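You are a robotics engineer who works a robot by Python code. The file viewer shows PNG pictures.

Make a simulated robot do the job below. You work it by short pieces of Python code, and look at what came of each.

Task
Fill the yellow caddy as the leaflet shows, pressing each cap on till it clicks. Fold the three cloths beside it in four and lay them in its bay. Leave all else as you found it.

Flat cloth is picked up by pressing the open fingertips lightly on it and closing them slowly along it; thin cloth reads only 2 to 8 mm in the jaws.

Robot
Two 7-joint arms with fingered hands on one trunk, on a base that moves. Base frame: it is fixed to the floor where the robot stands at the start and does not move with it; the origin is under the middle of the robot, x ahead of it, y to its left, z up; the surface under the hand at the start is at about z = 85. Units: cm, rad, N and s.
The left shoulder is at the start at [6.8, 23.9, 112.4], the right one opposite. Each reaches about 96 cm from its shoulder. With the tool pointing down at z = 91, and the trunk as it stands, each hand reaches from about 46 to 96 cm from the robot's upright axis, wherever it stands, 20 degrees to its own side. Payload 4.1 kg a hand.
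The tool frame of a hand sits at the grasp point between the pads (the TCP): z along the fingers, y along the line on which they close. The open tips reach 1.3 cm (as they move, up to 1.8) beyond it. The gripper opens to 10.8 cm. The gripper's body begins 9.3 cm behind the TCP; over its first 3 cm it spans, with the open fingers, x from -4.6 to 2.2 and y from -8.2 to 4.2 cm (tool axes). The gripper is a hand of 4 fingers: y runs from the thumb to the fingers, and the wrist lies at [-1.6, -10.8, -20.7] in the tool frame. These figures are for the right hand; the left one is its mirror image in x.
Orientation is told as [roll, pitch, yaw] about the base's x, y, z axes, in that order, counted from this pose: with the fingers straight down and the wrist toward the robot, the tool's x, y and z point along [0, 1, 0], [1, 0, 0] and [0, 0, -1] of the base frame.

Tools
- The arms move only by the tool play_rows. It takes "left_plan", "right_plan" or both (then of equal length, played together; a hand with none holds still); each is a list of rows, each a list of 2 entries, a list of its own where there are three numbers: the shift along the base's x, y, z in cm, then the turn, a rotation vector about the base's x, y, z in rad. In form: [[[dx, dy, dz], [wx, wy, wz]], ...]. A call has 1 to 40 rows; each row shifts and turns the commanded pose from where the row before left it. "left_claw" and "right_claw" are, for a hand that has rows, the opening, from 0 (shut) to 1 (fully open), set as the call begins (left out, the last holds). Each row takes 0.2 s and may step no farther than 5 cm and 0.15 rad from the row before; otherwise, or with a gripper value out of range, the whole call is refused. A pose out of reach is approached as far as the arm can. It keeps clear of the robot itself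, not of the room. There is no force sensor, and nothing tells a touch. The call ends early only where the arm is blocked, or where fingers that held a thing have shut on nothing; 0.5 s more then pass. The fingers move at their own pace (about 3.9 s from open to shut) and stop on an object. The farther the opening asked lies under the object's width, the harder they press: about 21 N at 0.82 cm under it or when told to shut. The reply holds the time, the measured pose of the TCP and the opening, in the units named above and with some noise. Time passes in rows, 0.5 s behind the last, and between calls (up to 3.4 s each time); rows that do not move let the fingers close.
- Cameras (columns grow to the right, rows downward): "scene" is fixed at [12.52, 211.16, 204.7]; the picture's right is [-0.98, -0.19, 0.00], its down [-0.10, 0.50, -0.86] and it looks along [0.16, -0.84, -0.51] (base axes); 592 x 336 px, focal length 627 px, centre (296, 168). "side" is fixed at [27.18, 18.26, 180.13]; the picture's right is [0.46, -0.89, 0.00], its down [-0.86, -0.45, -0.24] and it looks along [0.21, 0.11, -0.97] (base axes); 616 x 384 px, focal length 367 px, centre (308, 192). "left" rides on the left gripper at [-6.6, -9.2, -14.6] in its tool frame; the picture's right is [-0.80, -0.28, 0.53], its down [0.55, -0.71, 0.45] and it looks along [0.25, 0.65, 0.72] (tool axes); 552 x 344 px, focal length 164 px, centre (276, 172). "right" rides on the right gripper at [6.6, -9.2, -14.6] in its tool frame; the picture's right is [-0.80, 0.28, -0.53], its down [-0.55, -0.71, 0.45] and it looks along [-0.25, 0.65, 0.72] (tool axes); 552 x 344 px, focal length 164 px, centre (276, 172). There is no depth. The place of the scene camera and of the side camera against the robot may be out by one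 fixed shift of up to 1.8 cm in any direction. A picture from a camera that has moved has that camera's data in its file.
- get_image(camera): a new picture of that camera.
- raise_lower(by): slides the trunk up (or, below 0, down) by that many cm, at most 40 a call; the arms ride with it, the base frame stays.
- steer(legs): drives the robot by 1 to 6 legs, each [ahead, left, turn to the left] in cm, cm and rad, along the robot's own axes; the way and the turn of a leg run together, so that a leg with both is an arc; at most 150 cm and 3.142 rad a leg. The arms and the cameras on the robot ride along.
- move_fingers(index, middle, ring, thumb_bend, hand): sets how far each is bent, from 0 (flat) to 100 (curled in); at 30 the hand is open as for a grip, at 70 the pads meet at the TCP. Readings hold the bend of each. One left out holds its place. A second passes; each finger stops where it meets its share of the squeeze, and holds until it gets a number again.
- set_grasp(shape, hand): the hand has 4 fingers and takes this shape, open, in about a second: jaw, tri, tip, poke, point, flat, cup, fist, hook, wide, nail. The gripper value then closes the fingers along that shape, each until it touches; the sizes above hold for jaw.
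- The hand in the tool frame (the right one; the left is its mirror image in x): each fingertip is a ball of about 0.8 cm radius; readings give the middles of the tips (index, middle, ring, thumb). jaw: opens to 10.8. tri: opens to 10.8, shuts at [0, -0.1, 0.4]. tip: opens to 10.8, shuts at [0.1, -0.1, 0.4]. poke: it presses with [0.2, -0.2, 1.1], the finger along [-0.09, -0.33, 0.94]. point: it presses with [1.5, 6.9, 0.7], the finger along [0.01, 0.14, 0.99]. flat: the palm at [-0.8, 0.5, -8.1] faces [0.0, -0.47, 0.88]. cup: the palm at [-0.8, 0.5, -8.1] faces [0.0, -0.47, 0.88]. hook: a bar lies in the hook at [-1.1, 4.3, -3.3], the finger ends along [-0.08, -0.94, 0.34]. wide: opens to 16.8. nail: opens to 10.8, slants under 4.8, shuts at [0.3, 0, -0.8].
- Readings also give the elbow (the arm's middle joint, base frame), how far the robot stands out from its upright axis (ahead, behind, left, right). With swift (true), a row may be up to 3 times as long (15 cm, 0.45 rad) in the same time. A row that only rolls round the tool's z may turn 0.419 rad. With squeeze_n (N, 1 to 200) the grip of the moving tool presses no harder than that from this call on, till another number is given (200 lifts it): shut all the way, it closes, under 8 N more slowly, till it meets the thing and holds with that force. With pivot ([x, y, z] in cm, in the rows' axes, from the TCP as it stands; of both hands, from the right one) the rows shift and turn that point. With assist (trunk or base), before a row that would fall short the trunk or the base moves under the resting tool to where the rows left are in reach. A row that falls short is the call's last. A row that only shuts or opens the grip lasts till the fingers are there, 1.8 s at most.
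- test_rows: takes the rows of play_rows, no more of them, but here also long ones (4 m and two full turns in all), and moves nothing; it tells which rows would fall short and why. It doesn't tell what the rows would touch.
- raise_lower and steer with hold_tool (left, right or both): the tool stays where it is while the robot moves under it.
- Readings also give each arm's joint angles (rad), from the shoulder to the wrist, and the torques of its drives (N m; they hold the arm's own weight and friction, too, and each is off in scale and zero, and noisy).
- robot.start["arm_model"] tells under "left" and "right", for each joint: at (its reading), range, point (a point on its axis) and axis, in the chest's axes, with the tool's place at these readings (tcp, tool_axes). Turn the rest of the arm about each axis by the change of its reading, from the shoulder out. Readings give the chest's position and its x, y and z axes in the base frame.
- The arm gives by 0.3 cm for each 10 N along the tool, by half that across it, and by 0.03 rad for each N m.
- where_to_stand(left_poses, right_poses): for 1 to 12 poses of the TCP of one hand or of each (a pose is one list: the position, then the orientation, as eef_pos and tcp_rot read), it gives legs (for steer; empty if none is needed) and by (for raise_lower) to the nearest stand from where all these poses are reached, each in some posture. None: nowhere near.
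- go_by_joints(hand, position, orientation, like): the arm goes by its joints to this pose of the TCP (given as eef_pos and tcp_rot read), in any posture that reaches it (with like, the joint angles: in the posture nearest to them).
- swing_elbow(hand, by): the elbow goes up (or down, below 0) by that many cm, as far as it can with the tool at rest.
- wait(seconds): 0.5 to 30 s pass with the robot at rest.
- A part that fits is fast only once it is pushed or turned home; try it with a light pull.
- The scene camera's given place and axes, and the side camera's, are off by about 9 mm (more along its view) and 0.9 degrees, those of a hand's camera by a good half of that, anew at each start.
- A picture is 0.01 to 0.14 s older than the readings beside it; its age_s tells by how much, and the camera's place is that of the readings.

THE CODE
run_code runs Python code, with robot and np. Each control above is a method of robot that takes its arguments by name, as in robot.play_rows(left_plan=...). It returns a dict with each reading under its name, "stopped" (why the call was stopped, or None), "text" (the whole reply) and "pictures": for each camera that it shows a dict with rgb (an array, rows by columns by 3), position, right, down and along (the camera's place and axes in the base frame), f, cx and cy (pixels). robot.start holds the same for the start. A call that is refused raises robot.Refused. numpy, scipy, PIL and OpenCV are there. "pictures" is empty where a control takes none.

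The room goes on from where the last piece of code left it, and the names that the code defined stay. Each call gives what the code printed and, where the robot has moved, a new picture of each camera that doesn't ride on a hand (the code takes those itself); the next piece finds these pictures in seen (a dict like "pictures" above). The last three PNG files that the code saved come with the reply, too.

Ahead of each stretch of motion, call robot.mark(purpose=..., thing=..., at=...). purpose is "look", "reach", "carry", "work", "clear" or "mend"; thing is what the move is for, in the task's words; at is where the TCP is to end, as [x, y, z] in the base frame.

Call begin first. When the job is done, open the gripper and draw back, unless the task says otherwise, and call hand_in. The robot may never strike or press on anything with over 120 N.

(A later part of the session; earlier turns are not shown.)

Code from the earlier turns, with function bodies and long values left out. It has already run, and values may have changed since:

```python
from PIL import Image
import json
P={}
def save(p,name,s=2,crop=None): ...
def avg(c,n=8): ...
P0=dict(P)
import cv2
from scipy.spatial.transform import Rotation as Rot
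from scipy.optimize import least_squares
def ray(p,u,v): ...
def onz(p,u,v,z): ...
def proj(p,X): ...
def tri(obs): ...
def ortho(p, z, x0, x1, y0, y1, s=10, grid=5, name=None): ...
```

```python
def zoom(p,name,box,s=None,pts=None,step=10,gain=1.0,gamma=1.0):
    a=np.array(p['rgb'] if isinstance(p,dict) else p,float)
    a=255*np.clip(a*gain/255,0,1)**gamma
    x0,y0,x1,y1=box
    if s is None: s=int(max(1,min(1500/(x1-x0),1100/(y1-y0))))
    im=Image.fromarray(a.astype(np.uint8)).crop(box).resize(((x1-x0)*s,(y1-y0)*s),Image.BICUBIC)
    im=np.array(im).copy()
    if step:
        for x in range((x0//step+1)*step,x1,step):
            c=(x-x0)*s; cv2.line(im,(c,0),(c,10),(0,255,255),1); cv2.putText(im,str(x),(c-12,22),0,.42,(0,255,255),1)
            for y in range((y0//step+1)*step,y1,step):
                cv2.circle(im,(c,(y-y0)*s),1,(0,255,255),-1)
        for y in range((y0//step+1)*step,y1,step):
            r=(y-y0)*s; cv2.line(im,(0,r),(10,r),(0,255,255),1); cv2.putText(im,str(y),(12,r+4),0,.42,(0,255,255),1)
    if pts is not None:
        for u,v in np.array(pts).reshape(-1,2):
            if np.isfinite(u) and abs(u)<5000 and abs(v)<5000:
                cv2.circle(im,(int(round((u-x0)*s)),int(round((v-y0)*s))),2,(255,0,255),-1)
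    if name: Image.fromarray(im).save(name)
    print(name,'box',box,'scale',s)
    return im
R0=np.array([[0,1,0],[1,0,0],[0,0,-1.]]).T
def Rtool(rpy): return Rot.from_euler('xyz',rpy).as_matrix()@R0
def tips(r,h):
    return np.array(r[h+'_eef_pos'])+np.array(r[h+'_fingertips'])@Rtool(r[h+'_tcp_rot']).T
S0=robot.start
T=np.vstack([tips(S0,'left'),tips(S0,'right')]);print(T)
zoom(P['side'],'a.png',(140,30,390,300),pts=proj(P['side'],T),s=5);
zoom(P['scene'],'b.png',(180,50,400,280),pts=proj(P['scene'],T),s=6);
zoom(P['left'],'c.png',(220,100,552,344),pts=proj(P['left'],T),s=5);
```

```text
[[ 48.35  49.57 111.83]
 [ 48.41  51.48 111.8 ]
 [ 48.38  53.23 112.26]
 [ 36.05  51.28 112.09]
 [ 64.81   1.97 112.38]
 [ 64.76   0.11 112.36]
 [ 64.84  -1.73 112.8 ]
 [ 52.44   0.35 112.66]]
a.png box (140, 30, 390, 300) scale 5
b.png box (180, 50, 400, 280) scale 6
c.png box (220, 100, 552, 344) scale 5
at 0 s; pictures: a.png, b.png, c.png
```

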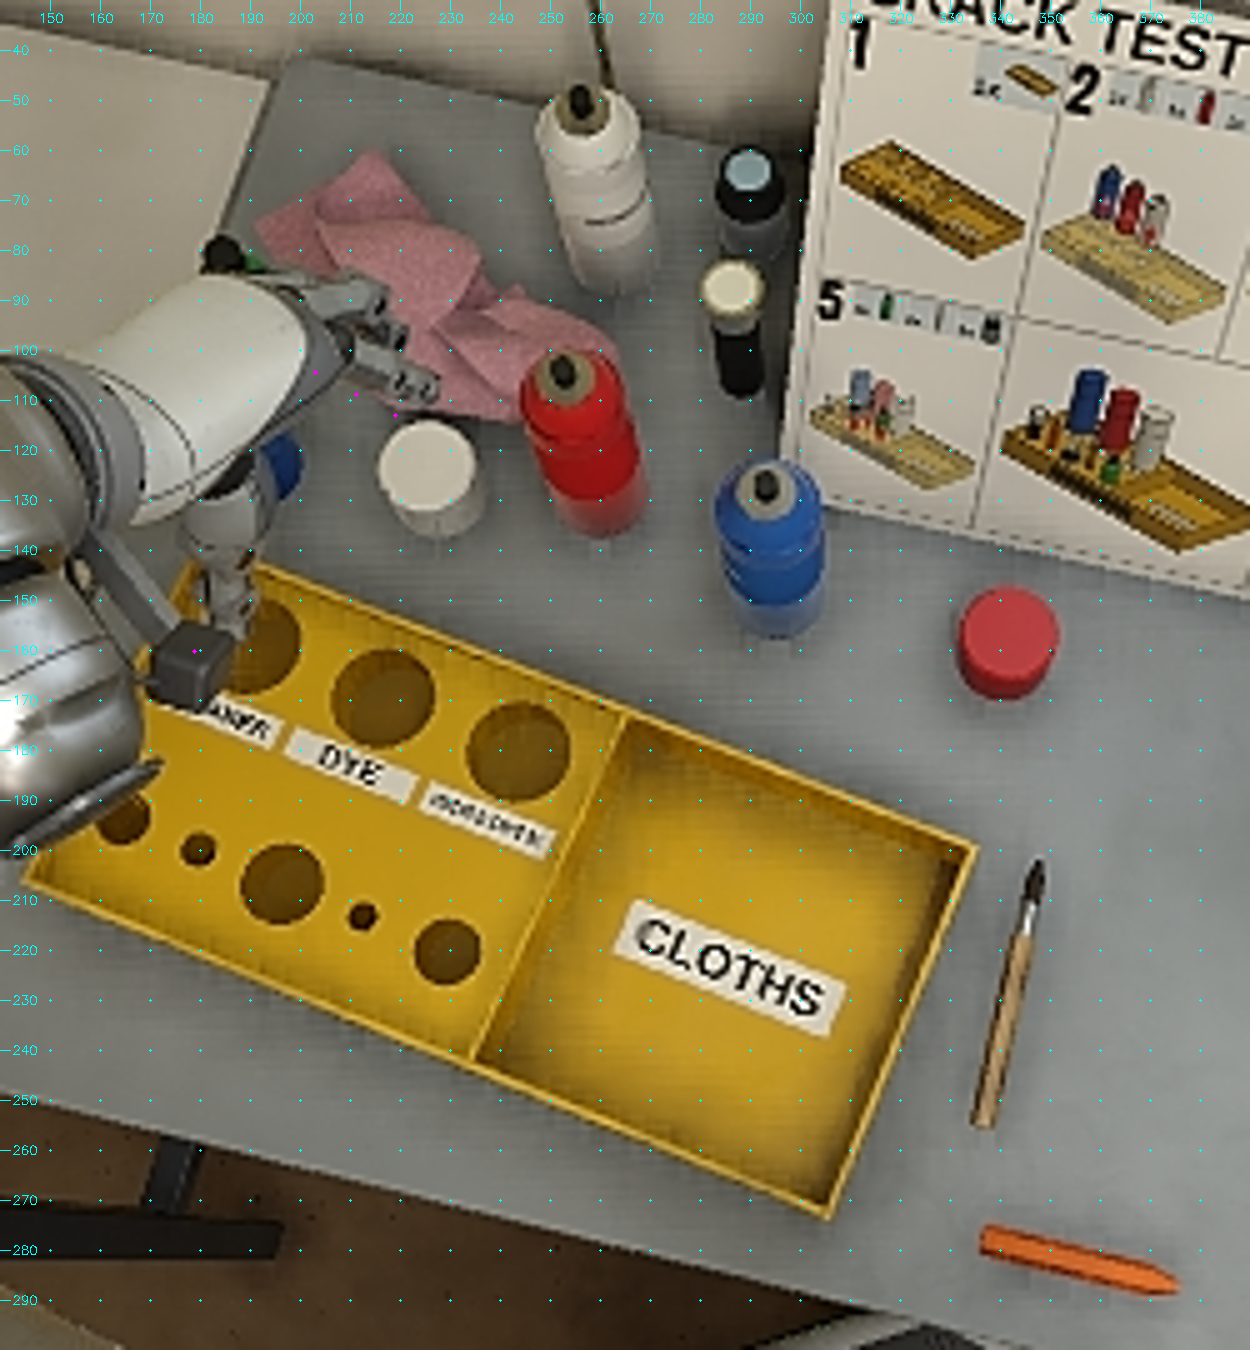

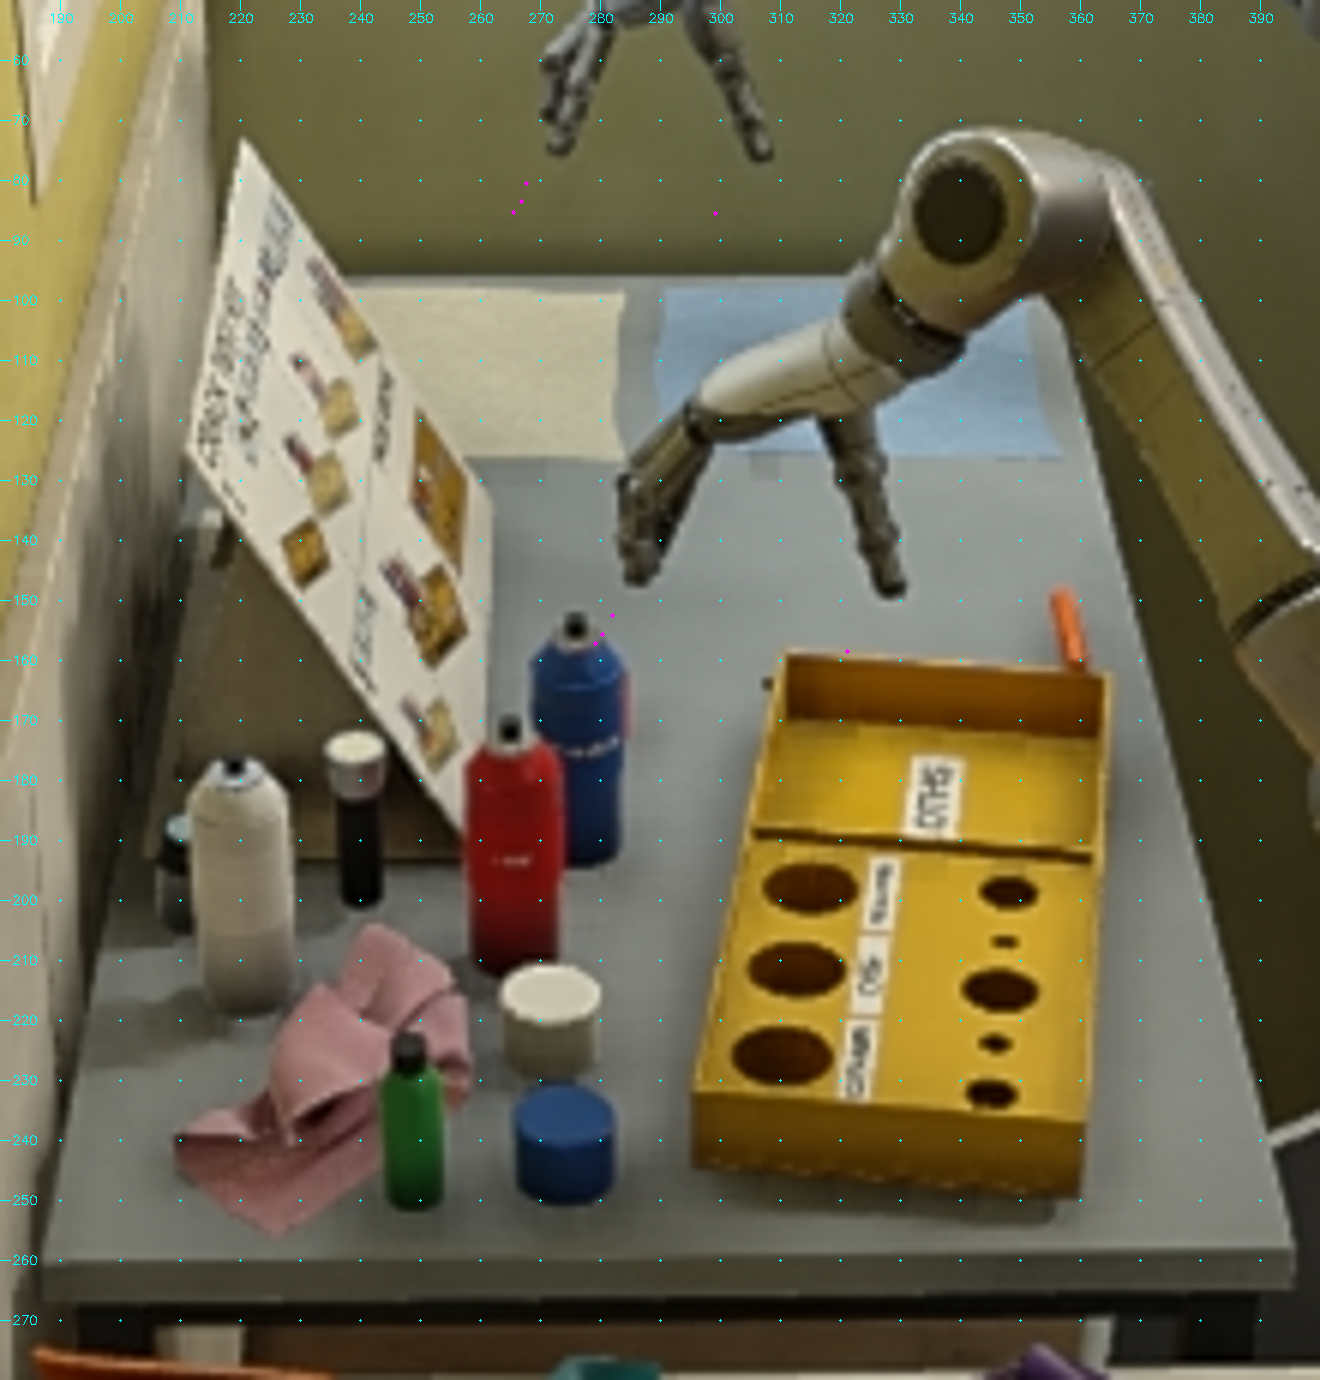

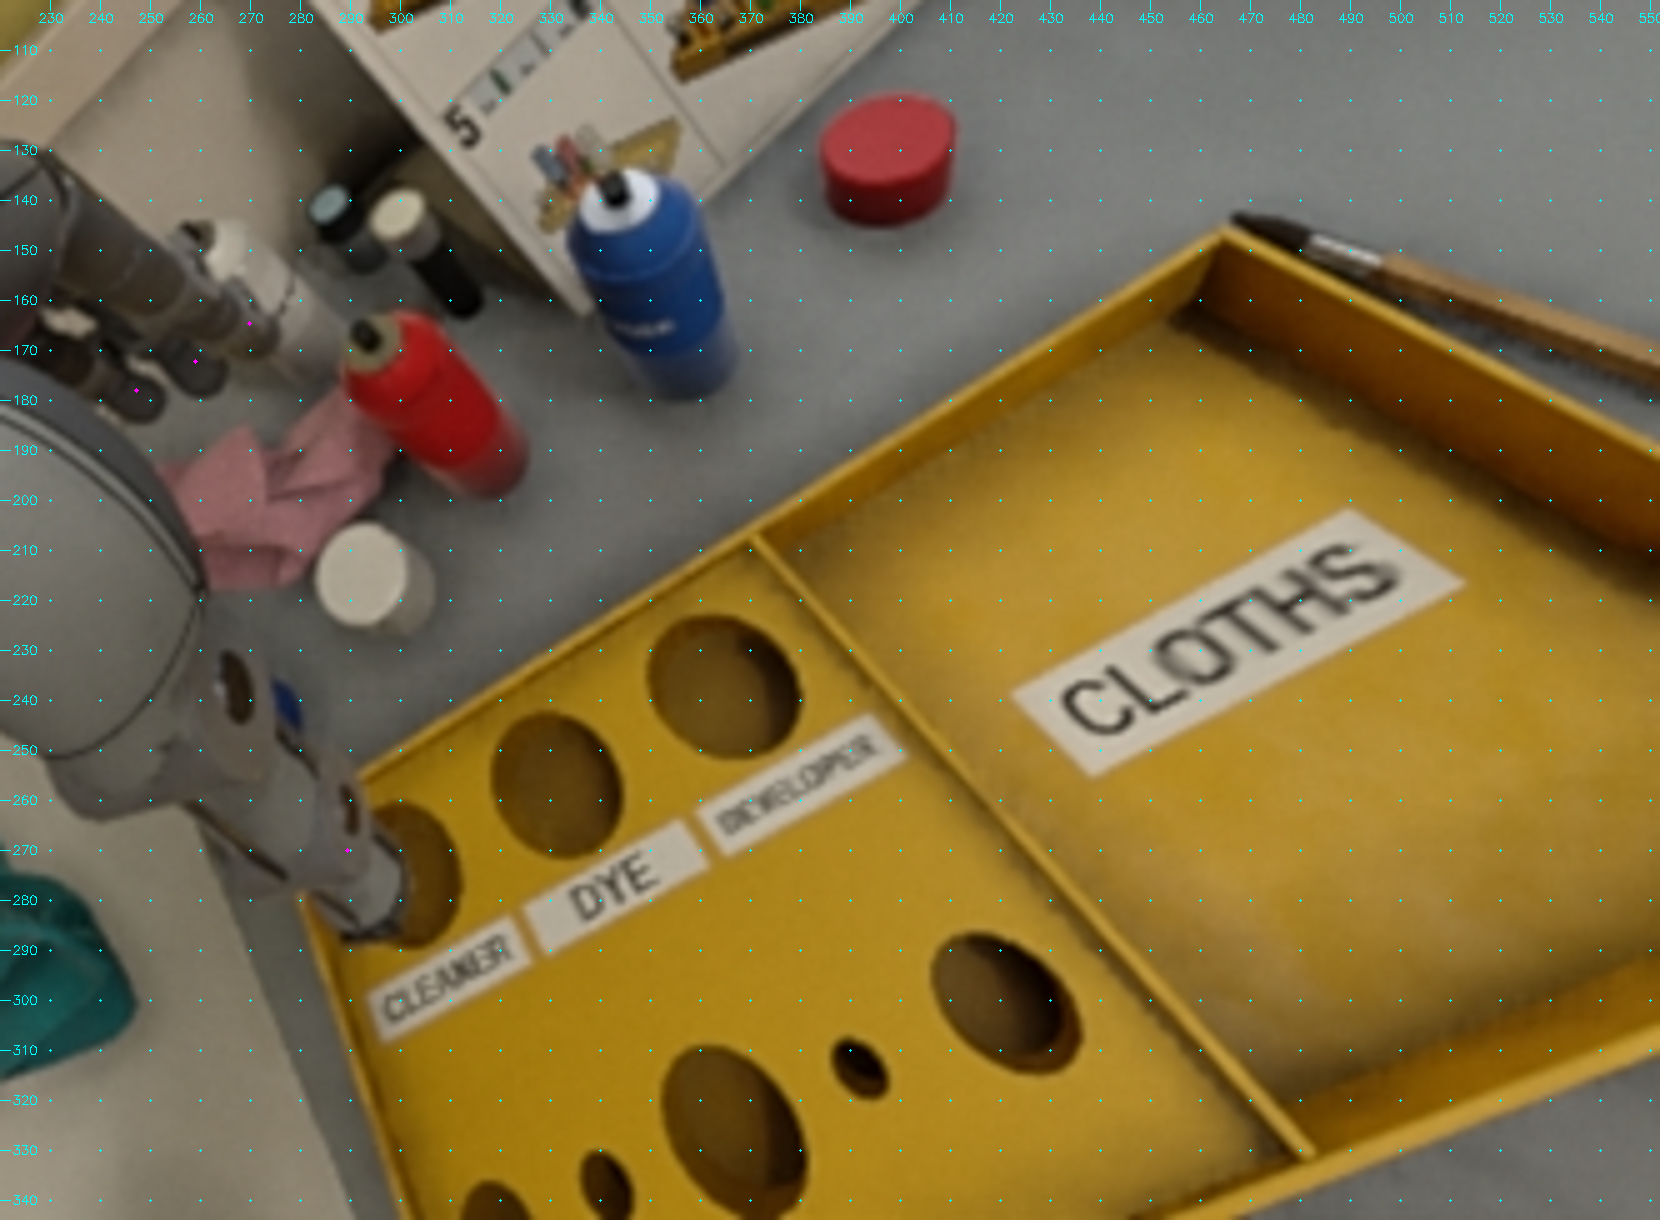

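```python
zoom(P['side'],'a.png',(290,0,616,384),pts=proj(P['side'],T),s=4);
zoom(P['right'],'b.png',(0,60,380,344),pts=proj(P['right'],T),s=4);
zoom(P['left'],'c.png',(240,0,552,170),pts=proj(P['left'],T),s=5);
```

```text
a.png box (290, 0, 616, 384) scale 4
b.png box (0, 60, 380, 344) scale 4
c.png box (240, 0, 552, 170) scale 5
at 0 s; pictures: a.png, b.png, c.png
```

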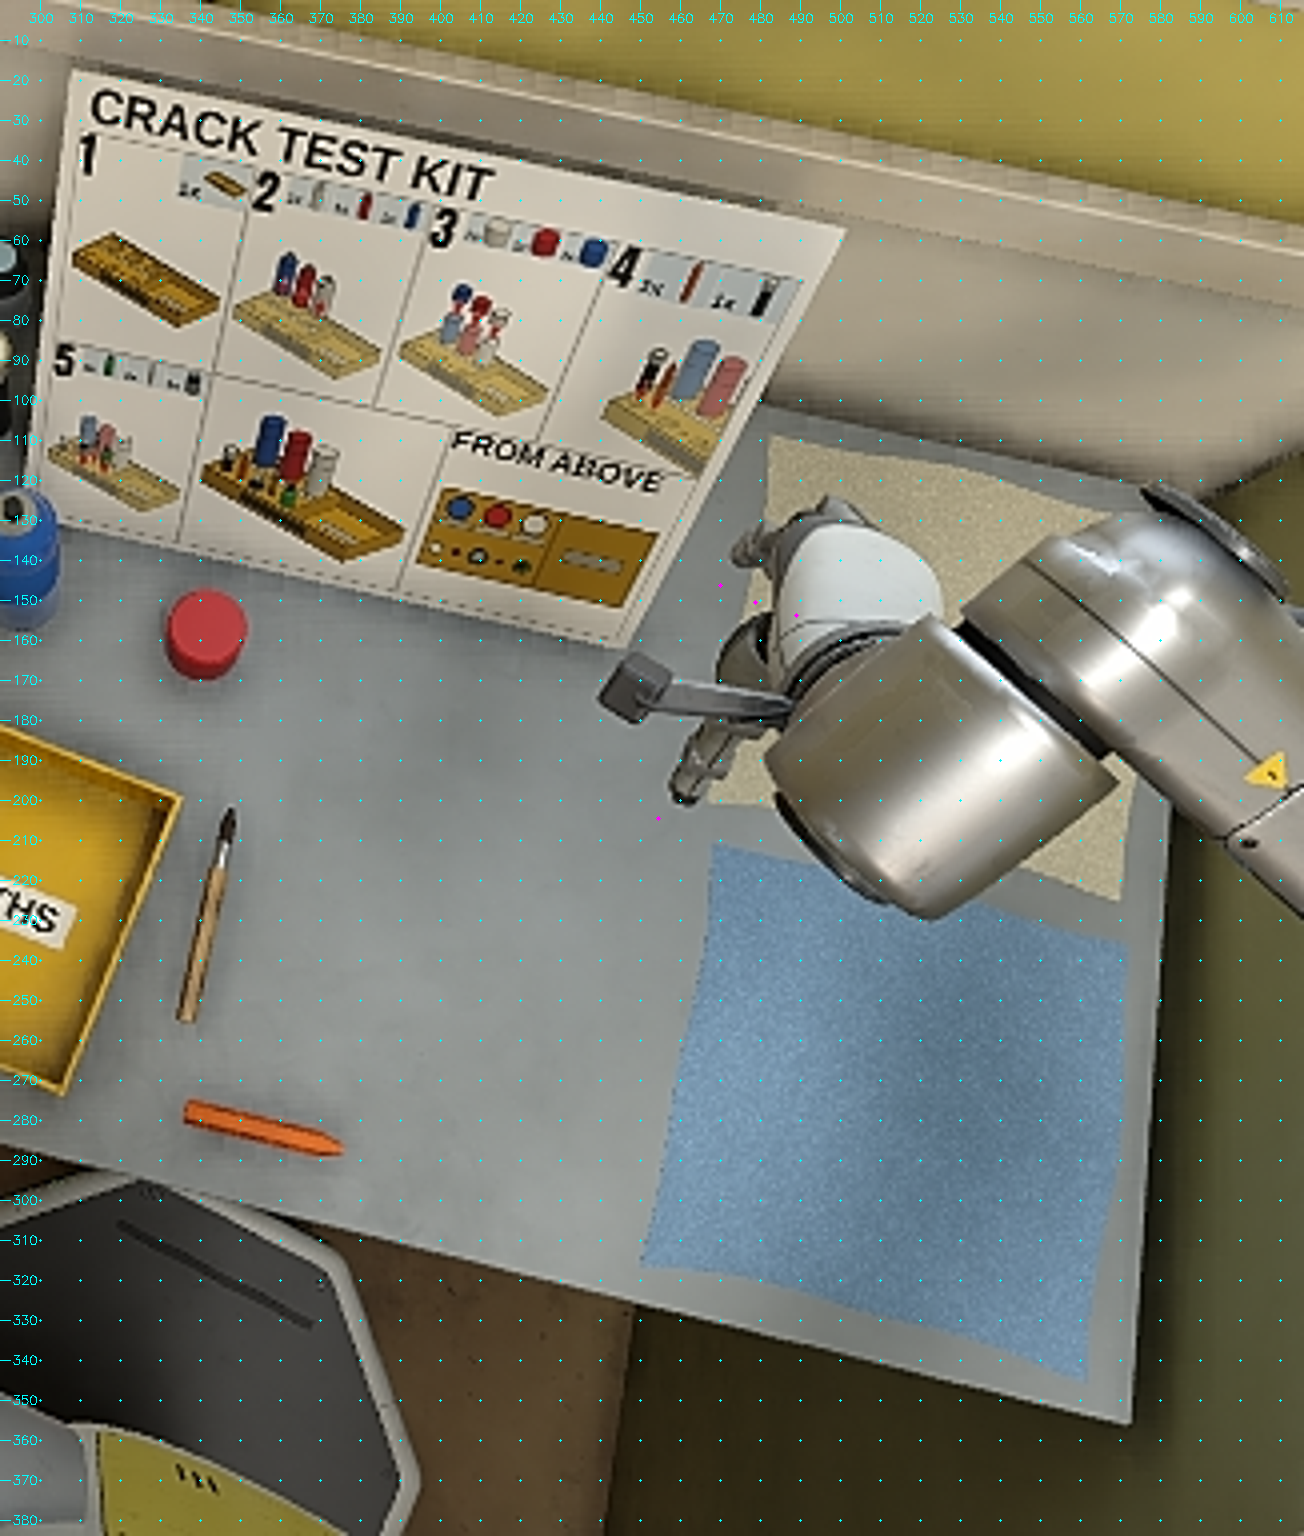

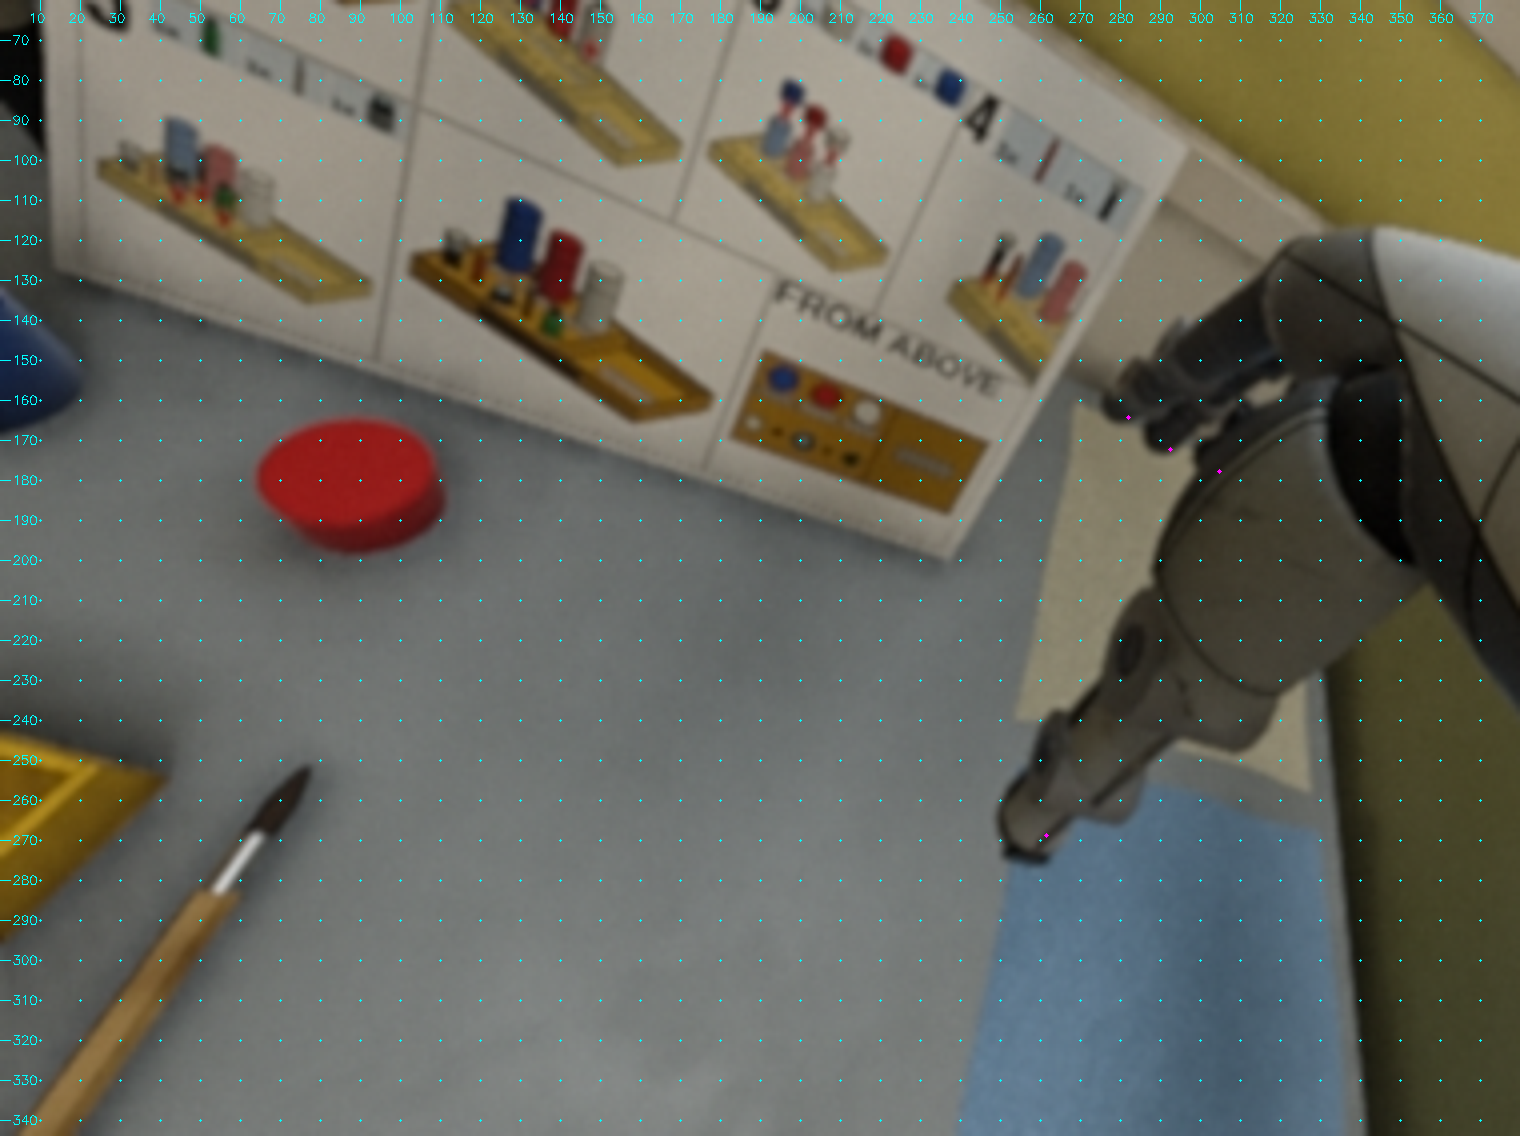

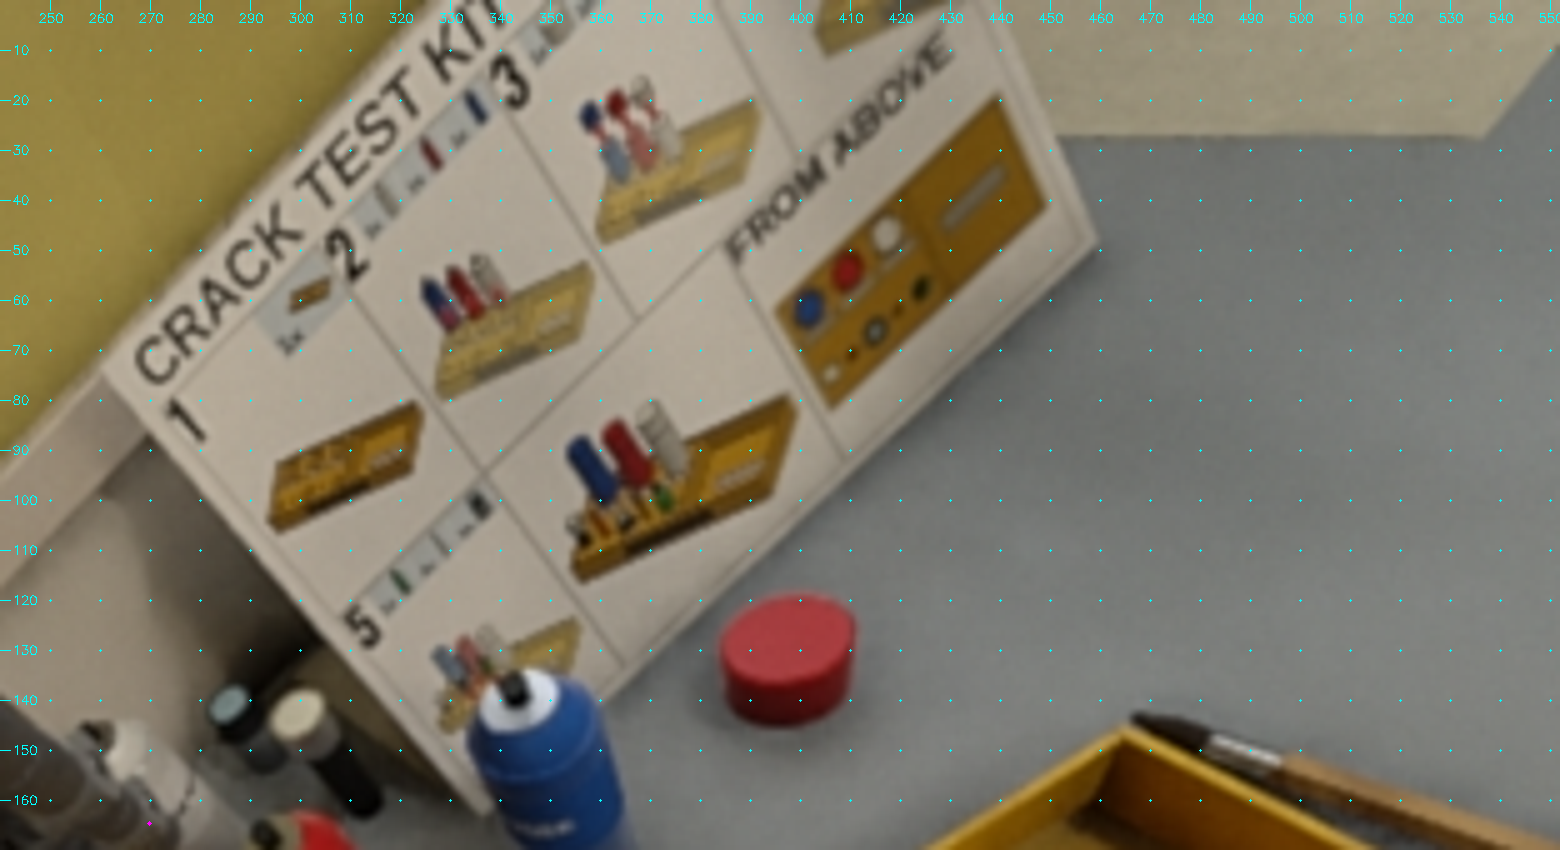

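```python
V={}   # view name -> (cam, raw picture)
OB=[]  # (view, point, u, v, sigma)
KNOWN={} # point -> (xyz, sigma)
def addview(n,cam,p): V[n]=(cam,p)
def addobs(view,box0,s,d,sig=0.5):
    for k,(X,Y) in d.items(): OB.append((view,k,box0[0]+X/s,box0[1]+Y/s,sig))
for c in P0: addview(c+'0',c,P0[c])
addobs('side0',(140,30),5,dict(hDye=(383,698),hDev=(518,751),hCray=(198,849),hLoupe=(282,884),hBrush=(362,917),hBot=(447,952),
  cFR=(978,846),cNR=(829,1221),cNL=(23,881),dF=(627,713),dN=(472,1060),wN=(580,96),rN=(562,367),bN=(766,481),torch=(732,286),loupe=(747,171),
  wCap=(426,467),rCap=(1009,632),bot=(221,250),crTip=(1180,1284),brTip=(1039,860)))
addobs('scene0',(180,50),6,dict(hCle=(782,1055),hDye=(796,969),hDev=(810,888),hTorch=(992,1093),hCray=(995,1043),hLoupe=(1000,990),hBrush=(1005,942),hBot=(1009,892),
  cFR=(786,650),cNR=(1112,674),cNL=(1085,1122),wN=(234,762),rN=(510,722),bN=(576,619),torch=(355,746),wCap=(550,994),bot=(408,1042),crTip=(1060,588),
  lTR=(242,137),lTL=(186,448),lBR=(492,497),yNL=(628,463),yNR=(626,291),bNL=(1063,459),bFR=(665,288)))
addobs('left0',(220,100),5,dict(hDye=(557,786),hDev=(724,687),hBot=(1006,1003),hBrush=(860,1068),hLoupe=(734,1134),hCray=(607,1186),cFR=(1226,226),dF=(752,535),dN=(1315,1160),
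  bN=(612,181),rN=(362,332),wN=(190,232),torch=(397,213),loupe=(329,203),wCap=(361,574),rCap=(888,139),brTip=(1231,217)),0.7)
addobs('side0',(290,0),4,dict(lTL=(72,68),lTR=(847,231),lBR=(622,649),fB=(461,508),fR=(498,516),fW=(535,523),fG=(521,567),yFL=(769,435),yNL=(708,803),yNR=(1119,900),bNL=(643,1267),bFR=(1127,941),lX=(212,373)))
addobs('right0',(0,60),4,dict(lTR=(1188,149),lBR=(949,560),fB=(782,379),fR=(825,395),fW=(867,412),fG=(850,459),yFL=(1074,404),yNL=(1015,719),yNR=(1312,792),bFR=(1321,831),rCap=(347,471),brTip=(311,765),lX=(413,108),lBL=(54,269)),0.7)
addobs('left0',(240,0),5,dict(lTL=(102,372),lBR=(1100,240),fB=(808,308),fR=(848,271),fW=(887,235),fG=(921,289),yNL=(1484,138),lX=(484,472),lBL=(484,818)),0.7)
# finger tips
for i,n in enumerate(['Li','Lm','Lr','Lt','Ri','Rm','Rr','Rt']): KNOWN[n]=(T[i],0.15)
addobs('scene0',(180,50),6,dict(Lt=(890,583),Rt=(760,148),Ri=(560,142)),1.0)
addobs('side0',(290,0),4,dict(Rt=(686,786),Ri=(746,552)),1.2)
addobs('side0',(140,30),5,dict(Li=(425,388),Lm=(395,337)),1.2)
addobs('right0',(0,60),4,dict(Ri=(1120,404),Rm=(1163,433)),2.0)
addobs('left0',(220,100),5,dict(Lm=(200,368),Lr=(140,396),Li=(255,335)),2.0)
CAM={c:np.zeros(6) for c in P0}
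def corr(p,cam,par=None):
    par=CAM[cam] if par is None else par
    M=np.array([p['right'],p['down'],p['along']],float).T
    u,s_,vt=np.linalg.svd(M);M=u@vt
    q=dict(p); q['position']=np.array(p['position'])+M@par[3:6]
    M2=M@Rot.from_rotvec(par[:3]).as_matrix()
    q['right'],q['down'],q['along']=M2.T
    return q
PT={}
ZG={'table':(['yNL','yNR','yFL','bNL','bFR'],0.15),'top':(['hDye','hDev','hCray','hLoupe','hBrush','hBot','hCle','hTorch'],0.03),'rim':(['cFR','cNR','cNL','dF','dN'],0.08),'noz':(['wN','rN','bN'],0.2)}
def BA(verbose=True):
    names=sorted(set(o[1] for o in OB)); cams=list(CAM)
    x0=[]
    for n in names:
        obs=[(corr(V[o[0]][1],V[o[0]][0]),o[2],o[3]) for o in OB if o[1]==n]
        if n in KNOWN: X=KNOWN[n][0]
        elif n in PT: X=PT[n]
        elif len(obs)>1: X=tri(obs)[0]
        else: X=onz(*obs[0],90)
        x0.append(X)
    x0=np.concatenate([np.concatenate([CAM[c] for c in cams]),np.ravel(x0)])
    nc=6*len(cams); idx={n:i for i,n in enumerate(names)}
    byv={v:[o for o in OB if o[0]==v] for v in V}
    byv={v:(np.array([idx[o[1]] for o in l]),np.array([o[2:4] for o in l]),np.array([o[4] for o in l]),l) for v,l in byv.items() if l}
    def f(x,rep=False):
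        X=x[nc:].reshape(-1,3);r=[]
        for v,(ii,uv,sg,l) in byv.items():
            cam,p=V[v];k=cams.index(cam)
            e=proj(corr(p,cam,x[6*k:6*k+6]),X[ii])-uv
            if rep:
                for o,ee in zip(l,e):
                    if np.linalg.norm(ee)>2*o[4]: print('  resid',v,o[1],ee)
            r.append((e/sg[:,None]).ravel())
        for k,c in enumerate(cams):
            sg=[.012]*3+[1.2]*3 if c in('scene','side') else [.007]*3+[.35]*3
            r.append(x[6*k:6*k+6]/sg)
        for n,(Y,sg) in KNOWN.items():
            if n in idx: r.append((X[idx[n]]-Y)/sg)
        for g,(l,sg) in ZG.items():
            z=X[[idx[n] for n in l if n in idx],2]; r.append((z-z.mean())/sg)
        return np.concatenate(r)
    s=least_squares(f,x0,loss='soft_l1',f_scale=1.5,x_scale='jac')
    for k,c in enumerate(cams): CAM[c]=s.x[6*k:6*k+6]
    for n in names: PT[n]=s.x[nc:].reshape(-1,3)[idx[n]]
    if verbose:
        f(s.x,True); print('cost',s.cost,len(s.fun))
        for c in cams: print(c,np.degrees(CAM[c][:3]),CAM[c][3:])
BA()
for n in PT: print(n,PT[n])
```

```text
resid side0 Lm [-1.48  5.12]
cost 23.66892701014799 288
scene [-0.83 -0.48 -0.8 ] [-0.32  0.65 -0.84]
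side [-0.1   0.18  0.53] [-1.69  1.14  0.2 ]
left [-0.21 -0.36 -0.35] [ 0.01 -0.25  0.19]
right [-0.08 -0.13  0.05] [0.29 0.43 0.02]
Li [ 48.31  49.58 111.81]
Lm [ 48.55  51.46 111.82]
Lr [ 48.37  53.23 112.25]
Lt [ 36.02  51.26 112.12]
Ri [ 64.78   2.   112.39]
Rm [ 64.77   0.12 112.37]
Rt [ 52.4    0.4  112.65]
bFR [ 66.51 -36.3   85.11]
bN [ 55.21  38.11 100.34]
bNL [ 33.86 -15.83  85.06]
bot [55.94 70.42 94.72]
brTip [48.23 19.03 85.68]
cFR [46.38 22.07 90.12]
cNL [23.3  63.69 90.11]
cNR [26.77 20.42 90.1 ]
crTip [31.91  3.59 85.94]
dF [44.56 41.06 90.11]
dN [25.66 39.47 90.1 ]
fB [70.67 14.48 93.05]
fG [70.2   9.16 90.11]
fR [71.2  12.16 93.11]
fW [71.82  9.82 93.03]
hBot [29.8  43.33 89.29]
hBrush [29.45 48.   89.29]
hCle [39.15 60.41 89.29]
hCray [28.7 57.1 89.3]
hDev [40.39 45.23 89.29]
hDye [39.75 52.84 89.29]
hLoupe [28.99 52.44 89.3 ]
hTorch [28.25 61.25 89.29]
lBL [60.22 40.85 85.95]
lBR [69.83  0.35 86.15]
lTL [ 74.85  44.25 111.74]
lTR [ 84.58   3.59 111.6 ]
lX [69.36 31.79 97.96]
loupe [73.88 49.38 91.87]
rCap [57.6  25.65 89.13]
rN [ 56.02  49.43 100.32]
torch [65.78 45.83 95.36]
wCap [52.02 57.43 89.  ]
wN [ 69.22  55.77 100.13]
yFL [89.67 -3.16 85.09]
yNL [62.94 -8.84 85.09]
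yNR [ 68.95 -35.04  85.11]
at 0 s; pictures: none, as the robot has not moved
```

```python
C0={c:corr(P0[c],c) for c in P0}
ortho(C0['side'],89.3,20,65,15,75,25,5,'a.png');
ortho(C0['left'],89.3,20,65,15,75,25,5,'b.png');
ortho(C0['side'],85.1,10,100,-50,85,11,5,'c.png');
```

```text
at 0 s; pictures: a.png, b.png, c.png
```

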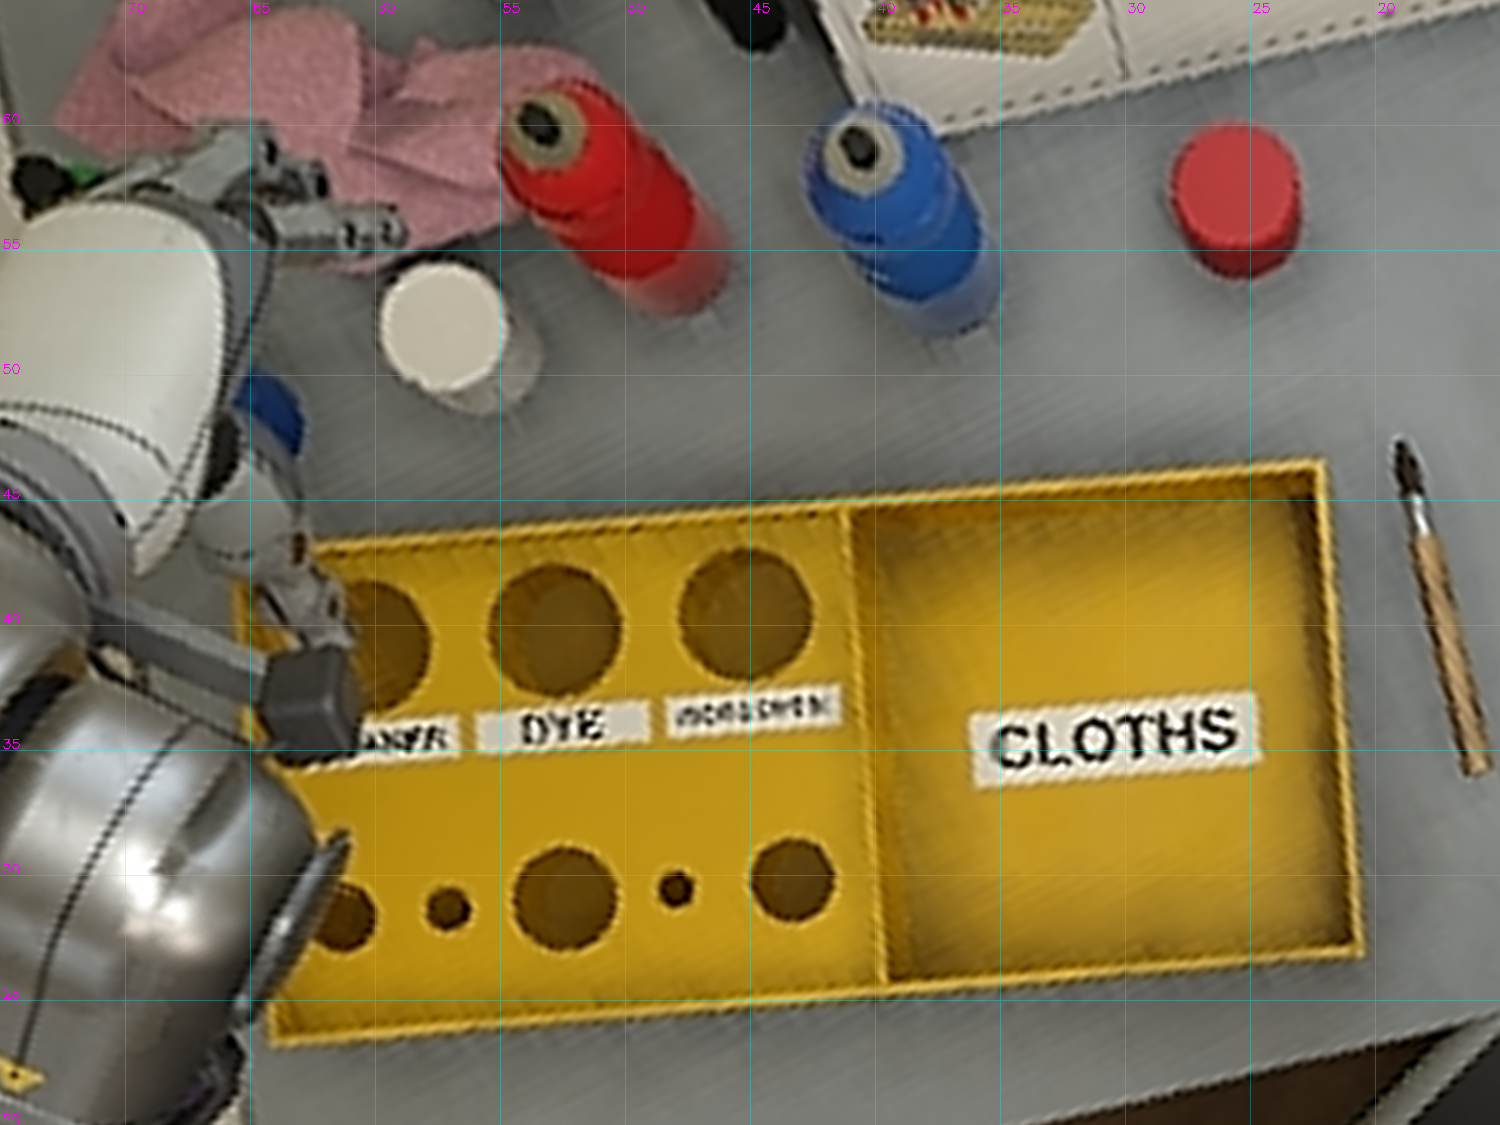

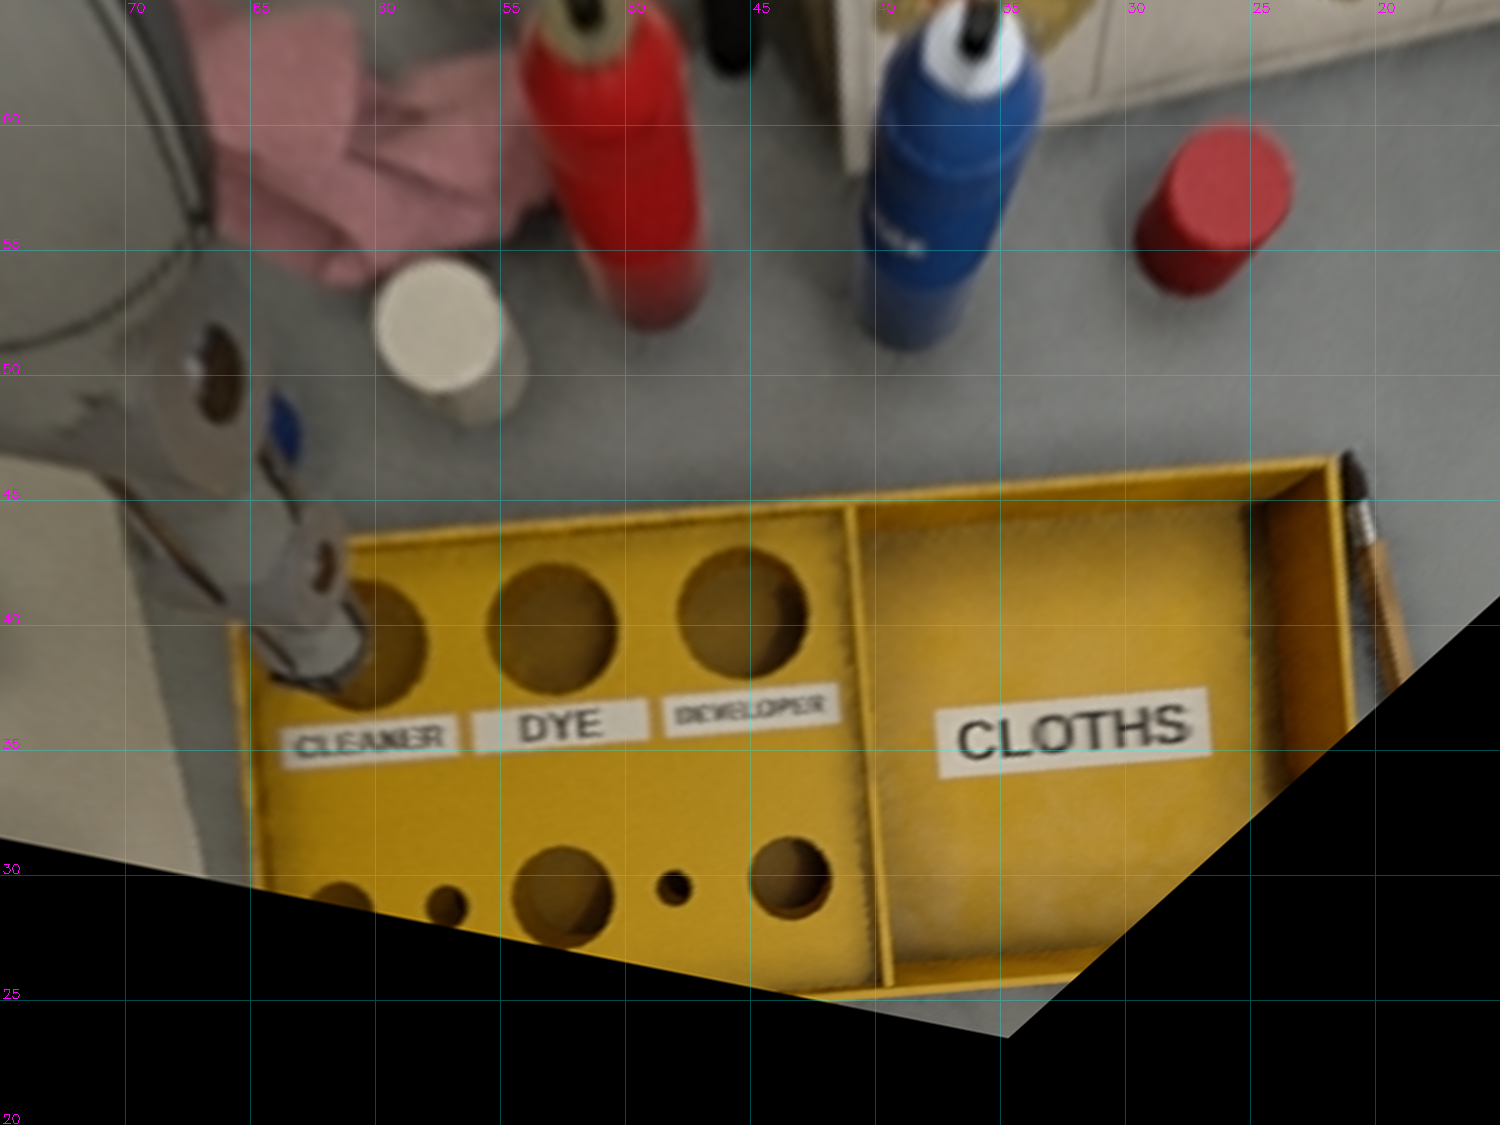

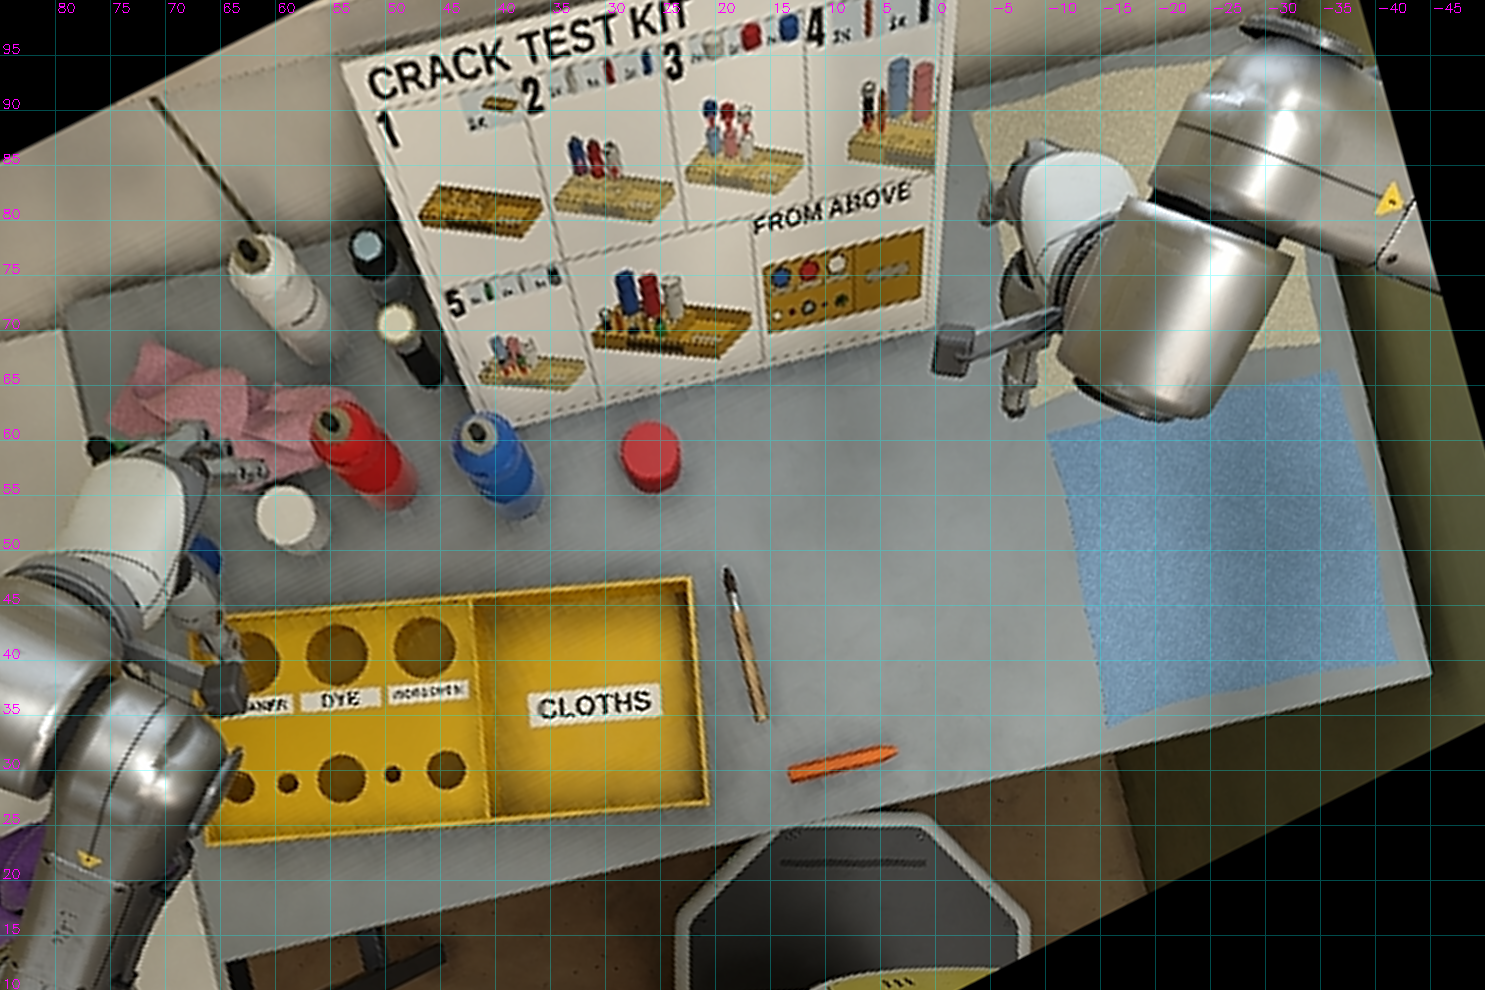

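```python
s=C0['side']
print('right wall foot',onz(s,448,326,0),onz(s,441,384,0))
print('table corners',onz(s,572.5,356,85.1),onz(s,199,41,85.1),onz(s,484,102,85.1),onz(s,127,245,85.1))
print('foot bar',onz(s,196,276,3),onz(s,125,275,3))
sc=C0['scene']
print('scene table corners',onz(sc,187,260,85.1),onz(sc,395.5,258,85.1))
print('blue cap',onz(sc,180+564/6,50+1113/6,89.05))
zoom(P0['side'],'a.png',(0,0,616,384),s=2,step=50,gamma=.7);
zoom(P0['scene'],'b.png',(0,0,592,336),s=2,step=50,gamma=.7);
zoom(P0['right'],'c.png',(0,0,552,344),s=2,step=50,gamma=.7);
```

```text
right wall foot [ 36.94 -47.79   0.  ] [ 12.65 -54.11   0.  ]
table corners [ 38.66 -45.15  85.1 ] [72.35 79.03 85.1 ] [91.86 -2.86 85.1 ] [12.57 64.66 85.1 ]
foot bar [ 3.89 67.13  3.  ] [-10.81  97.1    3.  ]
scene table corners [72.35 79.05 85.1 ] [12.56 64.99 85.1 ]
blue cap [48.94 67.16 89.05]
a.png box (0, 0, 616, 384) scale 2
b.png box (0, 0, 592, 336) scale 2
c.png box (0, 0, 552, 344) scale 2
at 0 s; pictures: a.png, b.png, c.png
```

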